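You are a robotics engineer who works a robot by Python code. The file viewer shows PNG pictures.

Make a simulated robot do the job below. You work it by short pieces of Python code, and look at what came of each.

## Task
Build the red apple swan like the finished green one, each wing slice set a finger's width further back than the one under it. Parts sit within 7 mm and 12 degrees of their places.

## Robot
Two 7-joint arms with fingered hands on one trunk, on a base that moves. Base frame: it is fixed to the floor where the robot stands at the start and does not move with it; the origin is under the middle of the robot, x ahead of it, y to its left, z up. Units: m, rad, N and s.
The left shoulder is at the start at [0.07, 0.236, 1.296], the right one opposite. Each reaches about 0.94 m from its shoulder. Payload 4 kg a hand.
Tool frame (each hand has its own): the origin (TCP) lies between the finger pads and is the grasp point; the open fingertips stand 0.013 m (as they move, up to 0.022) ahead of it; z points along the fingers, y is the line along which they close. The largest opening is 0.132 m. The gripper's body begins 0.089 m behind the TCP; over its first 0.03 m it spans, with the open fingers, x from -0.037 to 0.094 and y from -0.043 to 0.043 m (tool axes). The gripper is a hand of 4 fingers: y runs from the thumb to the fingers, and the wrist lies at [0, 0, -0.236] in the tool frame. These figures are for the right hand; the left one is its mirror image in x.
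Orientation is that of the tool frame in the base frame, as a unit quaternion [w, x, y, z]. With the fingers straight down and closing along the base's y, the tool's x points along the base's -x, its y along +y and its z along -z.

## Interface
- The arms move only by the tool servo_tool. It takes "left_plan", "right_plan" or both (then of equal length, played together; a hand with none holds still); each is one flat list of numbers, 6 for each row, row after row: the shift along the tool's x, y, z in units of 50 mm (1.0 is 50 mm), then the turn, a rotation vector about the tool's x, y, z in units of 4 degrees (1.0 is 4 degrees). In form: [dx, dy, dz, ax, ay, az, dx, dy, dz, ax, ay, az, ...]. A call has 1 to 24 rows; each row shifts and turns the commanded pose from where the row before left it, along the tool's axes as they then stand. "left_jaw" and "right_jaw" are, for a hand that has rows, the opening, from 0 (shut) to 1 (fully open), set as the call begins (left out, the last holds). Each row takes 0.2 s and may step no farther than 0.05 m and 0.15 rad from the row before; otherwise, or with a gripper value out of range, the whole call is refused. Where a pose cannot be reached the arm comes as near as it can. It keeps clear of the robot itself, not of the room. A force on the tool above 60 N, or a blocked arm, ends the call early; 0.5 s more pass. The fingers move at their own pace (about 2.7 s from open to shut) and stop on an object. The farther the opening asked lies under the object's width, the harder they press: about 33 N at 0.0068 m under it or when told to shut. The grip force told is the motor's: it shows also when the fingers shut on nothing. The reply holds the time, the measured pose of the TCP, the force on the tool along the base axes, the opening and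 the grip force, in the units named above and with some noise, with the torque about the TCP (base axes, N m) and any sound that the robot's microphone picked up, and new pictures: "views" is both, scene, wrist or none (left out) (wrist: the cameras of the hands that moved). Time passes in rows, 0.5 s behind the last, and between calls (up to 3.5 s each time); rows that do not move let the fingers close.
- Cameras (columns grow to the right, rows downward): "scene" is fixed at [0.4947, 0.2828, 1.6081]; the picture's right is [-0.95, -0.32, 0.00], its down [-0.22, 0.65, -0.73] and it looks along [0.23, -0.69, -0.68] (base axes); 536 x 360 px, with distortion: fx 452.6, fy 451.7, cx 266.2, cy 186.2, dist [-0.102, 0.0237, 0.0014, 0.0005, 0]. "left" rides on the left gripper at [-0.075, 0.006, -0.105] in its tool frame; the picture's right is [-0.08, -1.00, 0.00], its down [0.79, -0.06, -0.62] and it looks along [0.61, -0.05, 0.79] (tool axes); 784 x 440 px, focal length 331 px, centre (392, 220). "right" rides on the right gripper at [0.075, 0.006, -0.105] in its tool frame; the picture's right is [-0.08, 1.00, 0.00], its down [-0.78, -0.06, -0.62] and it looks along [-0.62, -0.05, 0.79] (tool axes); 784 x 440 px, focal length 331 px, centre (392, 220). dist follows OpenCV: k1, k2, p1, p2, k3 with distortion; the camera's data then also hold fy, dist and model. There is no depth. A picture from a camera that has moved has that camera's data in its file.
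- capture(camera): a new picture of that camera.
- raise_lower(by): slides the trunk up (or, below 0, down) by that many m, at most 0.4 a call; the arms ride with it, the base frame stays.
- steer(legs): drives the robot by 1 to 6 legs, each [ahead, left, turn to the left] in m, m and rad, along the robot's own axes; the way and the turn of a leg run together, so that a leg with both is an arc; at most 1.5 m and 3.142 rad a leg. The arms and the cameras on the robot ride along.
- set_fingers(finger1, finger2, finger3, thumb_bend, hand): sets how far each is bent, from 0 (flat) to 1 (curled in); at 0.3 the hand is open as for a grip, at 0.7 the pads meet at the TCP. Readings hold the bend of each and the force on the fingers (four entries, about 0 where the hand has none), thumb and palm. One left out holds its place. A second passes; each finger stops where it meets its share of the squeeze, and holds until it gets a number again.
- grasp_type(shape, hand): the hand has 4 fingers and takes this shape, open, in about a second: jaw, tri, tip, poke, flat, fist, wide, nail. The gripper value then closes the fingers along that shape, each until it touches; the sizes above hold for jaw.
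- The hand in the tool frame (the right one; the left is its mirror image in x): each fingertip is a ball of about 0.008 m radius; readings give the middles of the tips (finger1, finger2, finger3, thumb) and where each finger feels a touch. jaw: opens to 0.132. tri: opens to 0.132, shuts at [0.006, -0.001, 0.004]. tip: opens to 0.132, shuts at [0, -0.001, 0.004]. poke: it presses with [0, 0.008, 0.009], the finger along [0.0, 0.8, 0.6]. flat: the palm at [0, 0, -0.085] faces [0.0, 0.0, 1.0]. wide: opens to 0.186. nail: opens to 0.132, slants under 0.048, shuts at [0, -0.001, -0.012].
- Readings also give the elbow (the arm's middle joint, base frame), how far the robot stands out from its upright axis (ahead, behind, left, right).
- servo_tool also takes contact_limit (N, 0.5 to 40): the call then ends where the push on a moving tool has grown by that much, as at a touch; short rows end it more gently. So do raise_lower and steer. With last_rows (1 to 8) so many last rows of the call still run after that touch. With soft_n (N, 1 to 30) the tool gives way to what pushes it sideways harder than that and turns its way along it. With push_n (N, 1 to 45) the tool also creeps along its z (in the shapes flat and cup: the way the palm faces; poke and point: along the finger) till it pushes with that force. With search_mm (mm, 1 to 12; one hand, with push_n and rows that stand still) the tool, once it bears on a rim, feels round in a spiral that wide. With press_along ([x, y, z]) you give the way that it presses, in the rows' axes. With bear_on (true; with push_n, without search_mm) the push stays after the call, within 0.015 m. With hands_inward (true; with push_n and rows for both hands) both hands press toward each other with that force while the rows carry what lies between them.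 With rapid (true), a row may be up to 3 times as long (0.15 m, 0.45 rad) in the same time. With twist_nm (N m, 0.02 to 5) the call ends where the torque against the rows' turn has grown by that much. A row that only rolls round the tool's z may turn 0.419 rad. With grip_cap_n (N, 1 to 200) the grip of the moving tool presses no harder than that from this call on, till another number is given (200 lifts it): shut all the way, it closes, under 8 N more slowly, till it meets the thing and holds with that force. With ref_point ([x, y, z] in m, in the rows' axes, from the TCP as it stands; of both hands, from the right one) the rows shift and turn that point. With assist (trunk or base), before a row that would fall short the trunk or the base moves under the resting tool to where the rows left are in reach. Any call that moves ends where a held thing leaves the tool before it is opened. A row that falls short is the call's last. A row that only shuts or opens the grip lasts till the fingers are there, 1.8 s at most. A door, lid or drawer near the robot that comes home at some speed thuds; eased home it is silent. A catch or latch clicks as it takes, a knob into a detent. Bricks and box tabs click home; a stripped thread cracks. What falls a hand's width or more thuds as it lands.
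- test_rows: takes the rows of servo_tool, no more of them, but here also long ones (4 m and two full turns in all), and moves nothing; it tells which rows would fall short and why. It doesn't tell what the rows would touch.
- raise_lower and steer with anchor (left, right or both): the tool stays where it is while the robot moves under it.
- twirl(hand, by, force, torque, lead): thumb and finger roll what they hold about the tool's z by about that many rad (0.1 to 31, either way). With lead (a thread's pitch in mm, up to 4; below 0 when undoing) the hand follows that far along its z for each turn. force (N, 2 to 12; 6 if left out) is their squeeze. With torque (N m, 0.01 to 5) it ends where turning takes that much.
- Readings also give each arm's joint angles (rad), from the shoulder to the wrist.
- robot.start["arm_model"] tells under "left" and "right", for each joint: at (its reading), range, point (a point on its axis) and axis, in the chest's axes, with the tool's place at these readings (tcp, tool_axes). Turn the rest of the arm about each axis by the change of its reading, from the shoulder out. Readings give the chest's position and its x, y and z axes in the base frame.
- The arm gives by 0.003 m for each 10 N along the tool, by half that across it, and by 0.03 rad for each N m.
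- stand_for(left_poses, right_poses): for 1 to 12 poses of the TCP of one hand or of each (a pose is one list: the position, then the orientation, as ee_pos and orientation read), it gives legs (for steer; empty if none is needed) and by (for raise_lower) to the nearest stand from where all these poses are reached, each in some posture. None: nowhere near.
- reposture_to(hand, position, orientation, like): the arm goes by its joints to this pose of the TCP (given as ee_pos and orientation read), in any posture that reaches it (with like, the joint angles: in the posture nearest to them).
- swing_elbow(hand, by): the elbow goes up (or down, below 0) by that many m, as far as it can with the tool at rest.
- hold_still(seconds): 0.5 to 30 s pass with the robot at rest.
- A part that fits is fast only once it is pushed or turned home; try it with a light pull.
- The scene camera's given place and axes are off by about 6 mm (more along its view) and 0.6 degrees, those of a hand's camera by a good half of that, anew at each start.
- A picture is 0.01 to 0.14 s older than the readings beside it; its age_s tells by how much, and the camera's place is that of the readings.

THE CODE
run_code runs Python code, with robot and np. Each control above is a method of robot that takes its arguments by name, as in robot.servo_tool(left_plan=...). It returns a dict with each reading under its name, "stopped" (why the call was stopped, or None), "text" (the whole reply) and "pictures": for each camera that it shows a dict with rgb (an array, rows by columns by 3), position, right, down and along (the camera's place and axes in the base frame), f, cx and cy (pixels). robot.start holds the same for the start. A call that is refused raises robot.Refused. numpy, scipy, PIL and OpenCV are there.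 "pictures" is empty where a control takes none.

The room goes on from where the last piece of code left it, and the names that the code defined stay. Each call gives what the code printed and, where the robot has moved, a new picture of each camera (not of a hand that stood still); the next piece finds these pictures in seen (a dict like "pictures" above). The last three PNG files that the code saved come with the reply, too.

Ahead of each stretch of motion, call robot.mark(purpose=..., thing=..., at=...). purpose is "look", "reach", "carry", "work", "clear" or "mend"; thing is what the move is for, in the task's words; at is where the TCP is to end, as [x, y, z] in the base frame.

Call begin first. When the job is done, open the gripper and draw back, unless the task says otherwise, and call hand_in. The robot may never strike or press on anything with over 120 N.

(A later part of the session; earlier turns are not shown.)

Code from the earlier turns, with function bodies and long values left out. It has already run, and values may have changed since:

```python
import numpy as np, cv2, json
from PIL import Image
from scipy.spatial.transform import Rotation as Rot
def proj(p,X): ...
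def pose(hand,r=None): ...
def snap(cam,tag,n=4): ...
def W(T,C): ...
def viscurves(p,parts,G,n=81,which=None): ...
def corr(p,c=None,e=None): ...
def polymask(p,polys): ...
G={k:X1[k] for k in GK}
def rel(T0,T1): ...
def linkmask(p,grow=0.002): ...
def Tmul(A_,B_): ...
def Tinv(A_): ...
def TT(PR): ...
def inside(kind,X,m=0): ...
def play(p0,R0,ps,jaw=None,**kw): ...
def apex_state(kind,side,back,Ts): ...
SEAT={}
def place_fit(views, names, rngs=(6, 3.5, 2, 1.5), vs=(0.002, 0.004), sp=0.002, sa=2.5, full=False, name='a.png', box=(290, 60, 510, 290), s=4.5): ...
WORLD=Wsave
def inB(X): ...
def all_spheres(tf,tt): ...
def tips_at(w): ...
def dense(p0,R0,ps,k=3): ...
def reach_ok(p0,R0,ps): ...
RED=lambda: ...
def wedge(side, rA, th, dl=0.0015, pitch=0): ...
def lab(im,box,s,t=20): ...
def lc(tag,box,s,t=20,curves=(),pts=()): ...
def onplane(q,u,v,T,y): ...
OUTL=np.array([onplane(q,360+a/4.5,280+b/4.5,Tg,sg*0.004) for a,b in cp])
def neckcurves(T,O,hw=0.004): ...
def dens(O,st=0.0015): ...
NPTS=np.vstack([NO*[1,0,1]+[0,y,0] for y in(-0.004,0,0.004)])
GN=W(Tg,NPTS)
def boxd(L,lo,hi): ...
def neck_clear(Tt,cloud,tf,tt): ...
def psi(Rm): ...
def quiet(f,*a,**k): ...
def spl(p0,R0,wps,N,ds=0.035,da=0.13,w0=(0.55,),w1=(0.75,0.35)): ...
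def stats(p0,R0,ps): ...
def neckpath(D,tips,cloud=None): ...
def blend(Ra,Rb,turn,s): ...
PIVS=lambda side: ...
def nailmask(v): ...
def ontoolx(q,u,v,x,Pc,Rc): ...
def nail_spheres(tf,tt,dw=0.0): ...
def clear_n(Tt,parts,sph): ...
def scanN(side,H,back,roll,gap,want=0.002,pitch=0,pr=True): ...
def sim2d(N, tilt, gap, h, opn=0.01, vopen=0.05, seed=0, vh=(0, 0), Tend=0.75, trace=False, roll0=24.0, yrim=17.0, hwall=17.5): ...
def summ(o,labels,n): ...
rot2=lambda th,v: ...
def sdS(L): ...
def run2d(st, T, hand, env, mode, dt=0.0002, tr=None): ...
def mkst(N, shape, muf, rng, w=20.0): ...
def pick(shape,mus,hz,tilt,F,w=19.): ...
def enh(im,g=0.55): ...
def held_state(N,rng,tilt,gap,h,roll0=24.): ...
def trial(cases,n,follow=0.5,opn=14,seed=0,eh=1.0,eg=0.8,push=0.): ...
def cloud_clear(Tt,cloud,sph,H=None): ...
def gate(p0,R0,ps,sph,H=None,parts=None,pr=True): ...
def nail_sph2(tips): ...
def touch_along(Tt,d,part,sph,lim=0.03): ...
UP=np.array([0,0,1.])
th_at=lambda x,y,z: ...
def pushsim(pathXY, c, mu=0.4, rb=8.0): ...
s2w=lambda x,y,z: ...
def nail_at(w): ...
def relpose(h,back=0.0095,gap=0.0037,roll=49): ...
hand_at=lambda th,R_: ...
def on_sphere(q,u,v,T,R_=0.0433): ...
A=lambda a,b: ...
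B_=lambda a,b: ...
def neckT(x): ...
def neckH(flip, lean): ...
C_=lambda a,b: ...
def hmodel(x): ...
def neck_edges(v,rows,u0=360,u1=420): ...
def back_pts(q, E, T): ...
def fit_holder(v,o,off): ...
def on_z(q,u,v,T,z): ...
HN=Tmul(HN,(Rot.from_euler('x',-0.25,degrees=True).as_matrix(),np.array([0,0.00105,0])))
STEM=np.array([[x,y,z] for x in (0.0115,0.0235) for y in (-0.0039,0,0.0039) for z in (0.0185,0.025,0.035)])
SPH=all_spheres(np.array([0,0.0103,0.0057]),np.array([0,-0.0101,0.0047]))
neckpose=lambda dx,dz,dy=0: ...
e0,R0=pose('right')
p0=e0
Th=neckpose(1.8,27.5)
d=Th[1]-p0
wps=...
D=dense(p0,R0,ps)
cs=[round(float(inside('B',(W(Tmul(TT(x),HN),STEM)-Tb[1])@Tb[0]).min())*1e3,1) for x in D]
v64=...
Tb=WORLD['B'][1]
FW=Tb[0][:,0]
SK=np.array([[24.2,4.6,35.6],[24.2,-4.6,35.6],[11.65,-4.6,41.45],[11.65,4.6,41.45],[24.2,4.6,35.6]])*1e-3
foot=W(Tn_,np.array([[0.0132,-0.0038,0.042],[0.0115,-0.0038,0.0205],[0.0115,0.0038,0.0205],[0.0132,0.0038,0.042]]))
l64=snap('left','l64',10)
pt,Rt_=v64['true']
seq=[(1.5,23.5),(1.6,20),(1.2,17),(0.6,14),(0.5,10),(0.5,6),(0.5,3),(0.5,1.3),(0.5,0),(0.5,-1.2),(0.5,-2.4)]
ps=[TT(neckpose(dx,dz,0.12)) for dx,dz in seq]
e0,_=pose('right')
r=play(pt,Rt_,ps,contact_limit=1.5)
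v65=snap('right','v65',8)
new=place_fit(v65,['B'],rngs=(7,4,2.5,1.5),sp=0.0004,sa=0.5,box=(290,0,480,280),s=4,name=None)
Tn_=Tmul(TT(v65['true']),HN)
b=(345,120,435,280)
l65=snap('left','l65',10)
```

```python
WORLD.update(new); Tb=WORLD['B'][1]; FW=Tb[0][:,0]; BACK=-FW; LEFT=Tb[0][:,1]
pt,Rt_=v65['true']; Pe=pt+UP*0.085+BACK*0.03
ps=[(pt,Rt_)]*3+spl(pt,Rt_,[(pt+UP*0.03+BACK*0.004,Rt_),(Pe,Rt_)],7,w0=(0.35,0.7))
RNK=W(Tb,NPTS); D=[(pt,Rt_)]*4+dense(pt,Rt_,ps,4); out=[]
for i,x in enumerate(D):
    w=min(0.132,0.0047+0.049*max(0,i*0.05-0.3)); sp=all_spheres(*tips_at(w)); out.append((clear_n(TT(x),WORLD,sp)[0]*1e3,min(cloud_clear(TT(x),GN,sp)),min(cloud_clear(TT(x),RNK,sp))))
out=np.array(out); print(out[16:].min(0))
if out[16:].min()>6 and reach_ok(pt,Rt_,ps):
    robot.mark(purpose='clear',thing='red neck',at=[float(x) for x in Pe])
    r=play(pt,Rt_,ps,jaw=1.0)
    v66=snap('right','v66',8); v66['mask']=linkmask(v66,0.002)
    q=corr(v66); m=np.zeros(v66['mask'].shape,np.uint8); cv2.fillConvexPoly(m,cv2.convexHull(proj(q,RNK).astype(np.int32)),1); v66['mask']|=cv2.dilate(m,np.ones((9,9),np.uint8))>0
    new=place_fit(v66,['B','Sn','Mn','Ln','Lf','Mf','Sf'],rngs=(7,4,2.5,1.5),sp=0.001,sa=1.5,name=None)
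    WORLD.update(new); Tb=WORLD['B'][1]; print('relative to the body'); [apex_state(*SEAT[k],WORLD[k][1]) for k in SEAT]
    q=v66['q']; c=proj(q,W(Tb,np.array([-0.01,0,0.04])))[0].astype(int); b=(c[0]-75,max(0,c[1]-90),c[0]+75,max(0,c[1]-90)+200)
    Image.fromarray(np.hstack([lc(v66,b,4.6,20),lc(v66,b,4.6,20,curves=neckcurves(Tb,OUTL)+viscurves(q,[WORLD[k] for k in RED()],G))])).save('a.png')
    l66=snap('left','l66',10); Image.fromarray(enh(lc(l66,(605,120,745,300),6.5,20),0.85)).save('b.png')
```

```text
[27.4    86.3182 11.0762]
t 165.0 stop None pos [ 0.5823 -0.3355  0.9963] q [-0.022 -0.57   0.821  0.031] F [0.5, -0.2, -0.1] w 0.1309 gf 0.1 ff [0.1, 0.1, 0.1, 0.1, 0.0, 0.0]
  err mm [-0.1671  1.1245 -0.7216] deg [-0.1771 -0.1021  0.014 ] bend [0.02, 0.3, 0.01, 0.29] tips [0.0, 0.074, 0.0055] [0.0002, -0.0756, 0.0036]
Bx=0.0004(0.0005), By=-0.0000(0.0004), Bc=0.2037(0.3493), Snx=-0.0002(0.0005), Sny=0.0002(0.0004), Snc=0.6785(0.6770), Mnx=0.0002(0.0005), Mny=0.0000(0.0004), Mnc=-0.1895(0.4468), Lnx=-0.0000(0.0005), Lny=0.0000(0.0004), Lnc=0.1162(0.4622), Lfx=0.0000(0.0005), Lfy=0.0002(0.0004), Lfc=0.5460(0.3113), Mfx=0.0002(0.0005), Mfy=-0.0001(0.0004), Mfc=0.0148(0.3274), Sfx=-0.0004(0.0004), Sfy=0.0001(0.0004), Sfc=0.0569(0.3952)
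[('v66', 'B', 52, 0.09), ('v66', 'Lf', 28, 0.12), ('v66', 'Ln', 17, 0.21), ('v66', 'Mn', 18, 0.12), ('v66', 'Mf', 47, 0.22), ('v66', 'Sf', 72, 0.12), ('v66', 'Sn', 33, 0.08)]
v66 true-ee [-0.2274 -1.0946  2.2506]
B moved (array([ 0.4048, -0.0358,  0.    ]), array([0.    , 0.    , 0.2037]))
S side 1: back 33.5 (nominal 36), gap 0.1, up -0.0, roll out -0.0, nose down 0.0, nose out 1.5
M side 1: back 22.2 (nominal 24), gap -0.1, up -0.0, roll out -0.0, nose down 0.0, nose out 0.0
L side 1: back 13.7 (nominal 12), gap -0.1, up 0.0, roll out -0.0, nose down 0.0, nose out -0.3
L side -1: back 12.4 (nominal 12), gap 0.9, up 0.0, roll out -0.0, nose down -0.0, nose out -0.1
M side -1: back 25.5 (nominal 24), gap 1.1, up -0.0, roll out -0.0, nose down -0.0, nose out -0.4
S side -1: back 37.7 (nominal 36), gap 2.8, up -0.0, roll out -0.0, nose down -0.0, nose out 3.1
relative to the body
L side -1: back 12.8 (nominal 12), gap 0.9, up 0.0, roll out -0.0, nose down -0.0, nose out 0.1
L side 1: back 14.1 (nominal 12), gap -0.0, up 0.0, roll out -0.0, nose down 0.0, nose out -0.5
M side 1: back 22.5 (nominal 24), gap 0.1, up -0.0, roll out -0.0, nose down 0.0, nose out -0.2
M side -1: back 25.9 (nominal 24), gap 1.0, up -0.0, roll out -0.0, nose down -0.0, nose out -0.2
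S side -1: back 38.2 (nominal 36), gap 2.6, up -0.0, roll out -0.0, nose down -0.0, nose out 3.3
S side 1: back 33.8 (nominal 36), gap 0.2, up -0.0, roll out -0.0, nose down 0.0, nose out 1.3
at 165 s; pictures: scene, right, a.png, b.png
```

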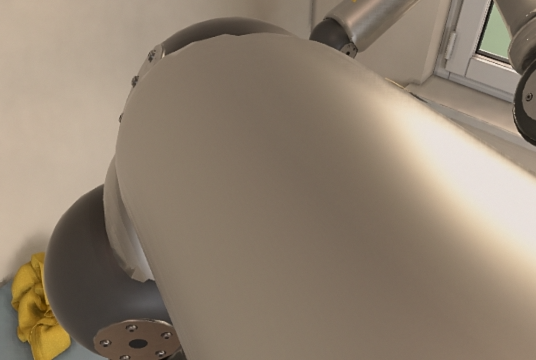

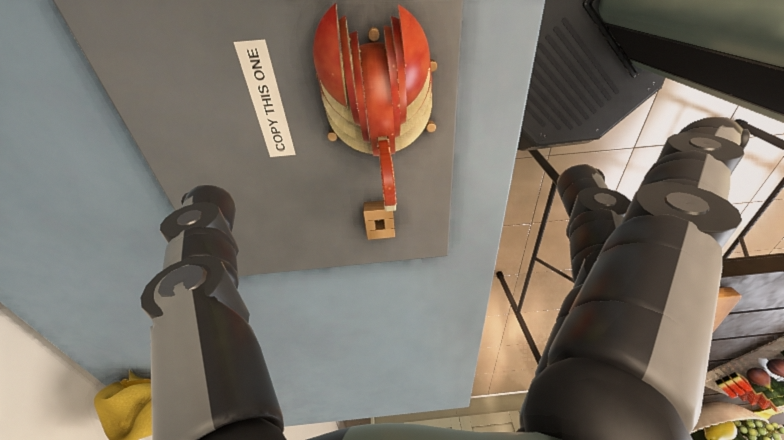

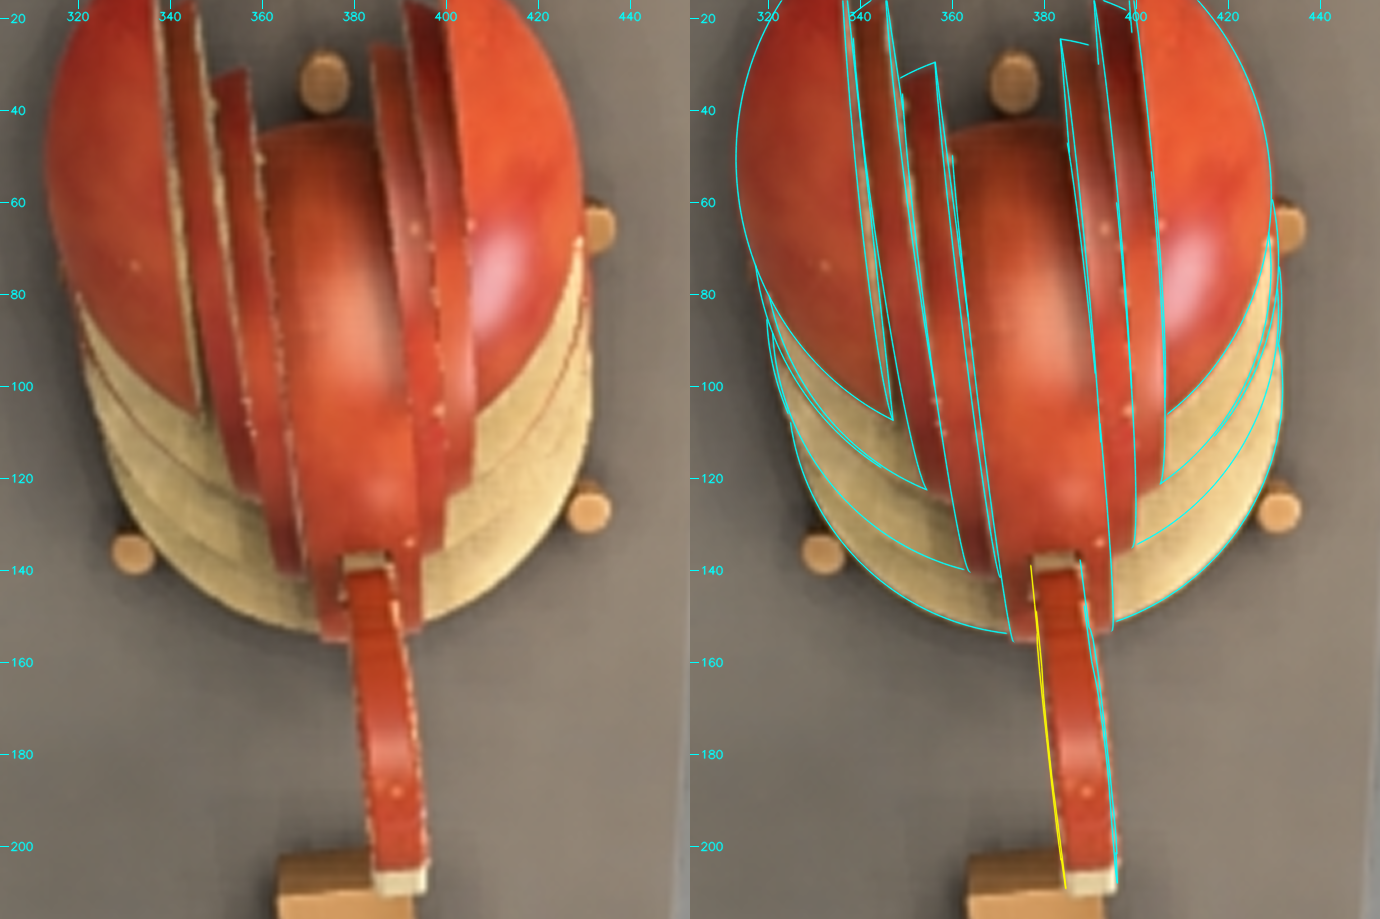

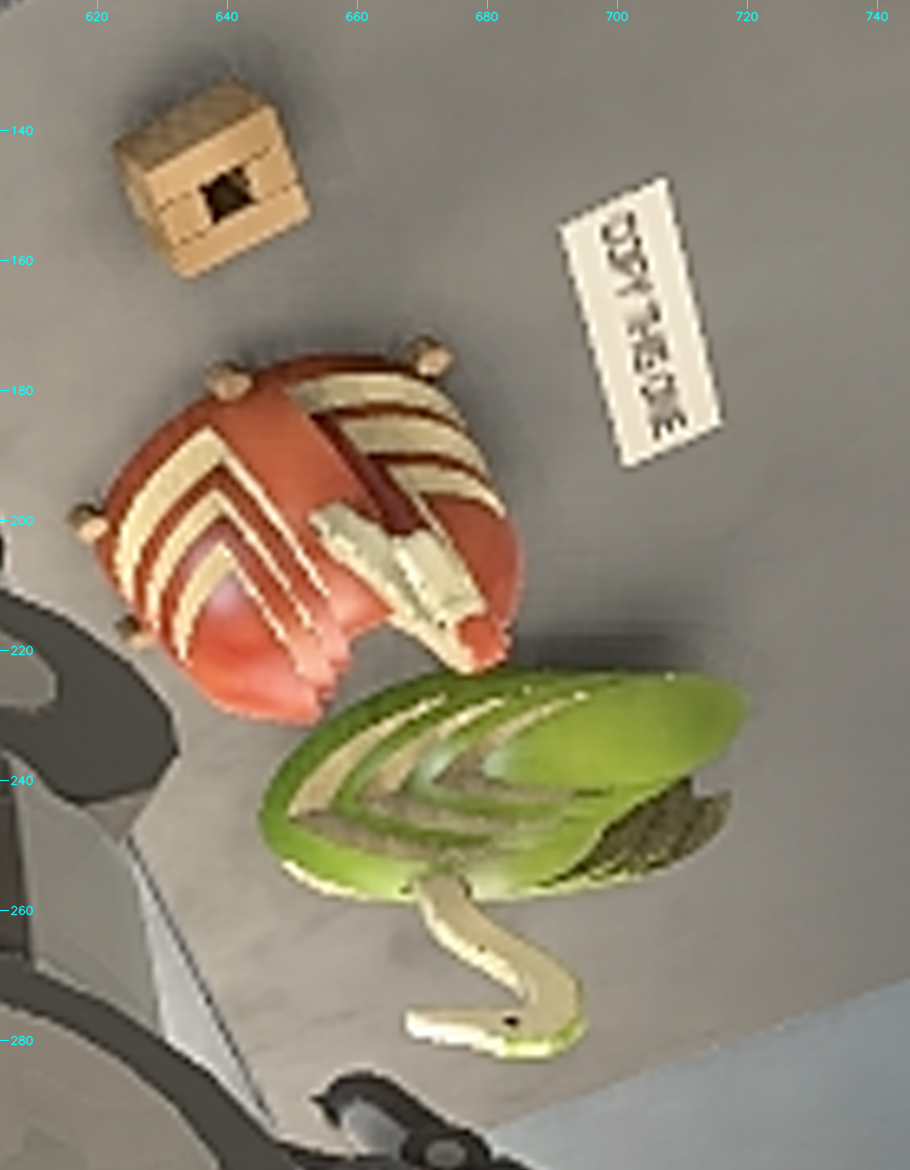

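Request:
hand_in()

```text
Handed in.
```

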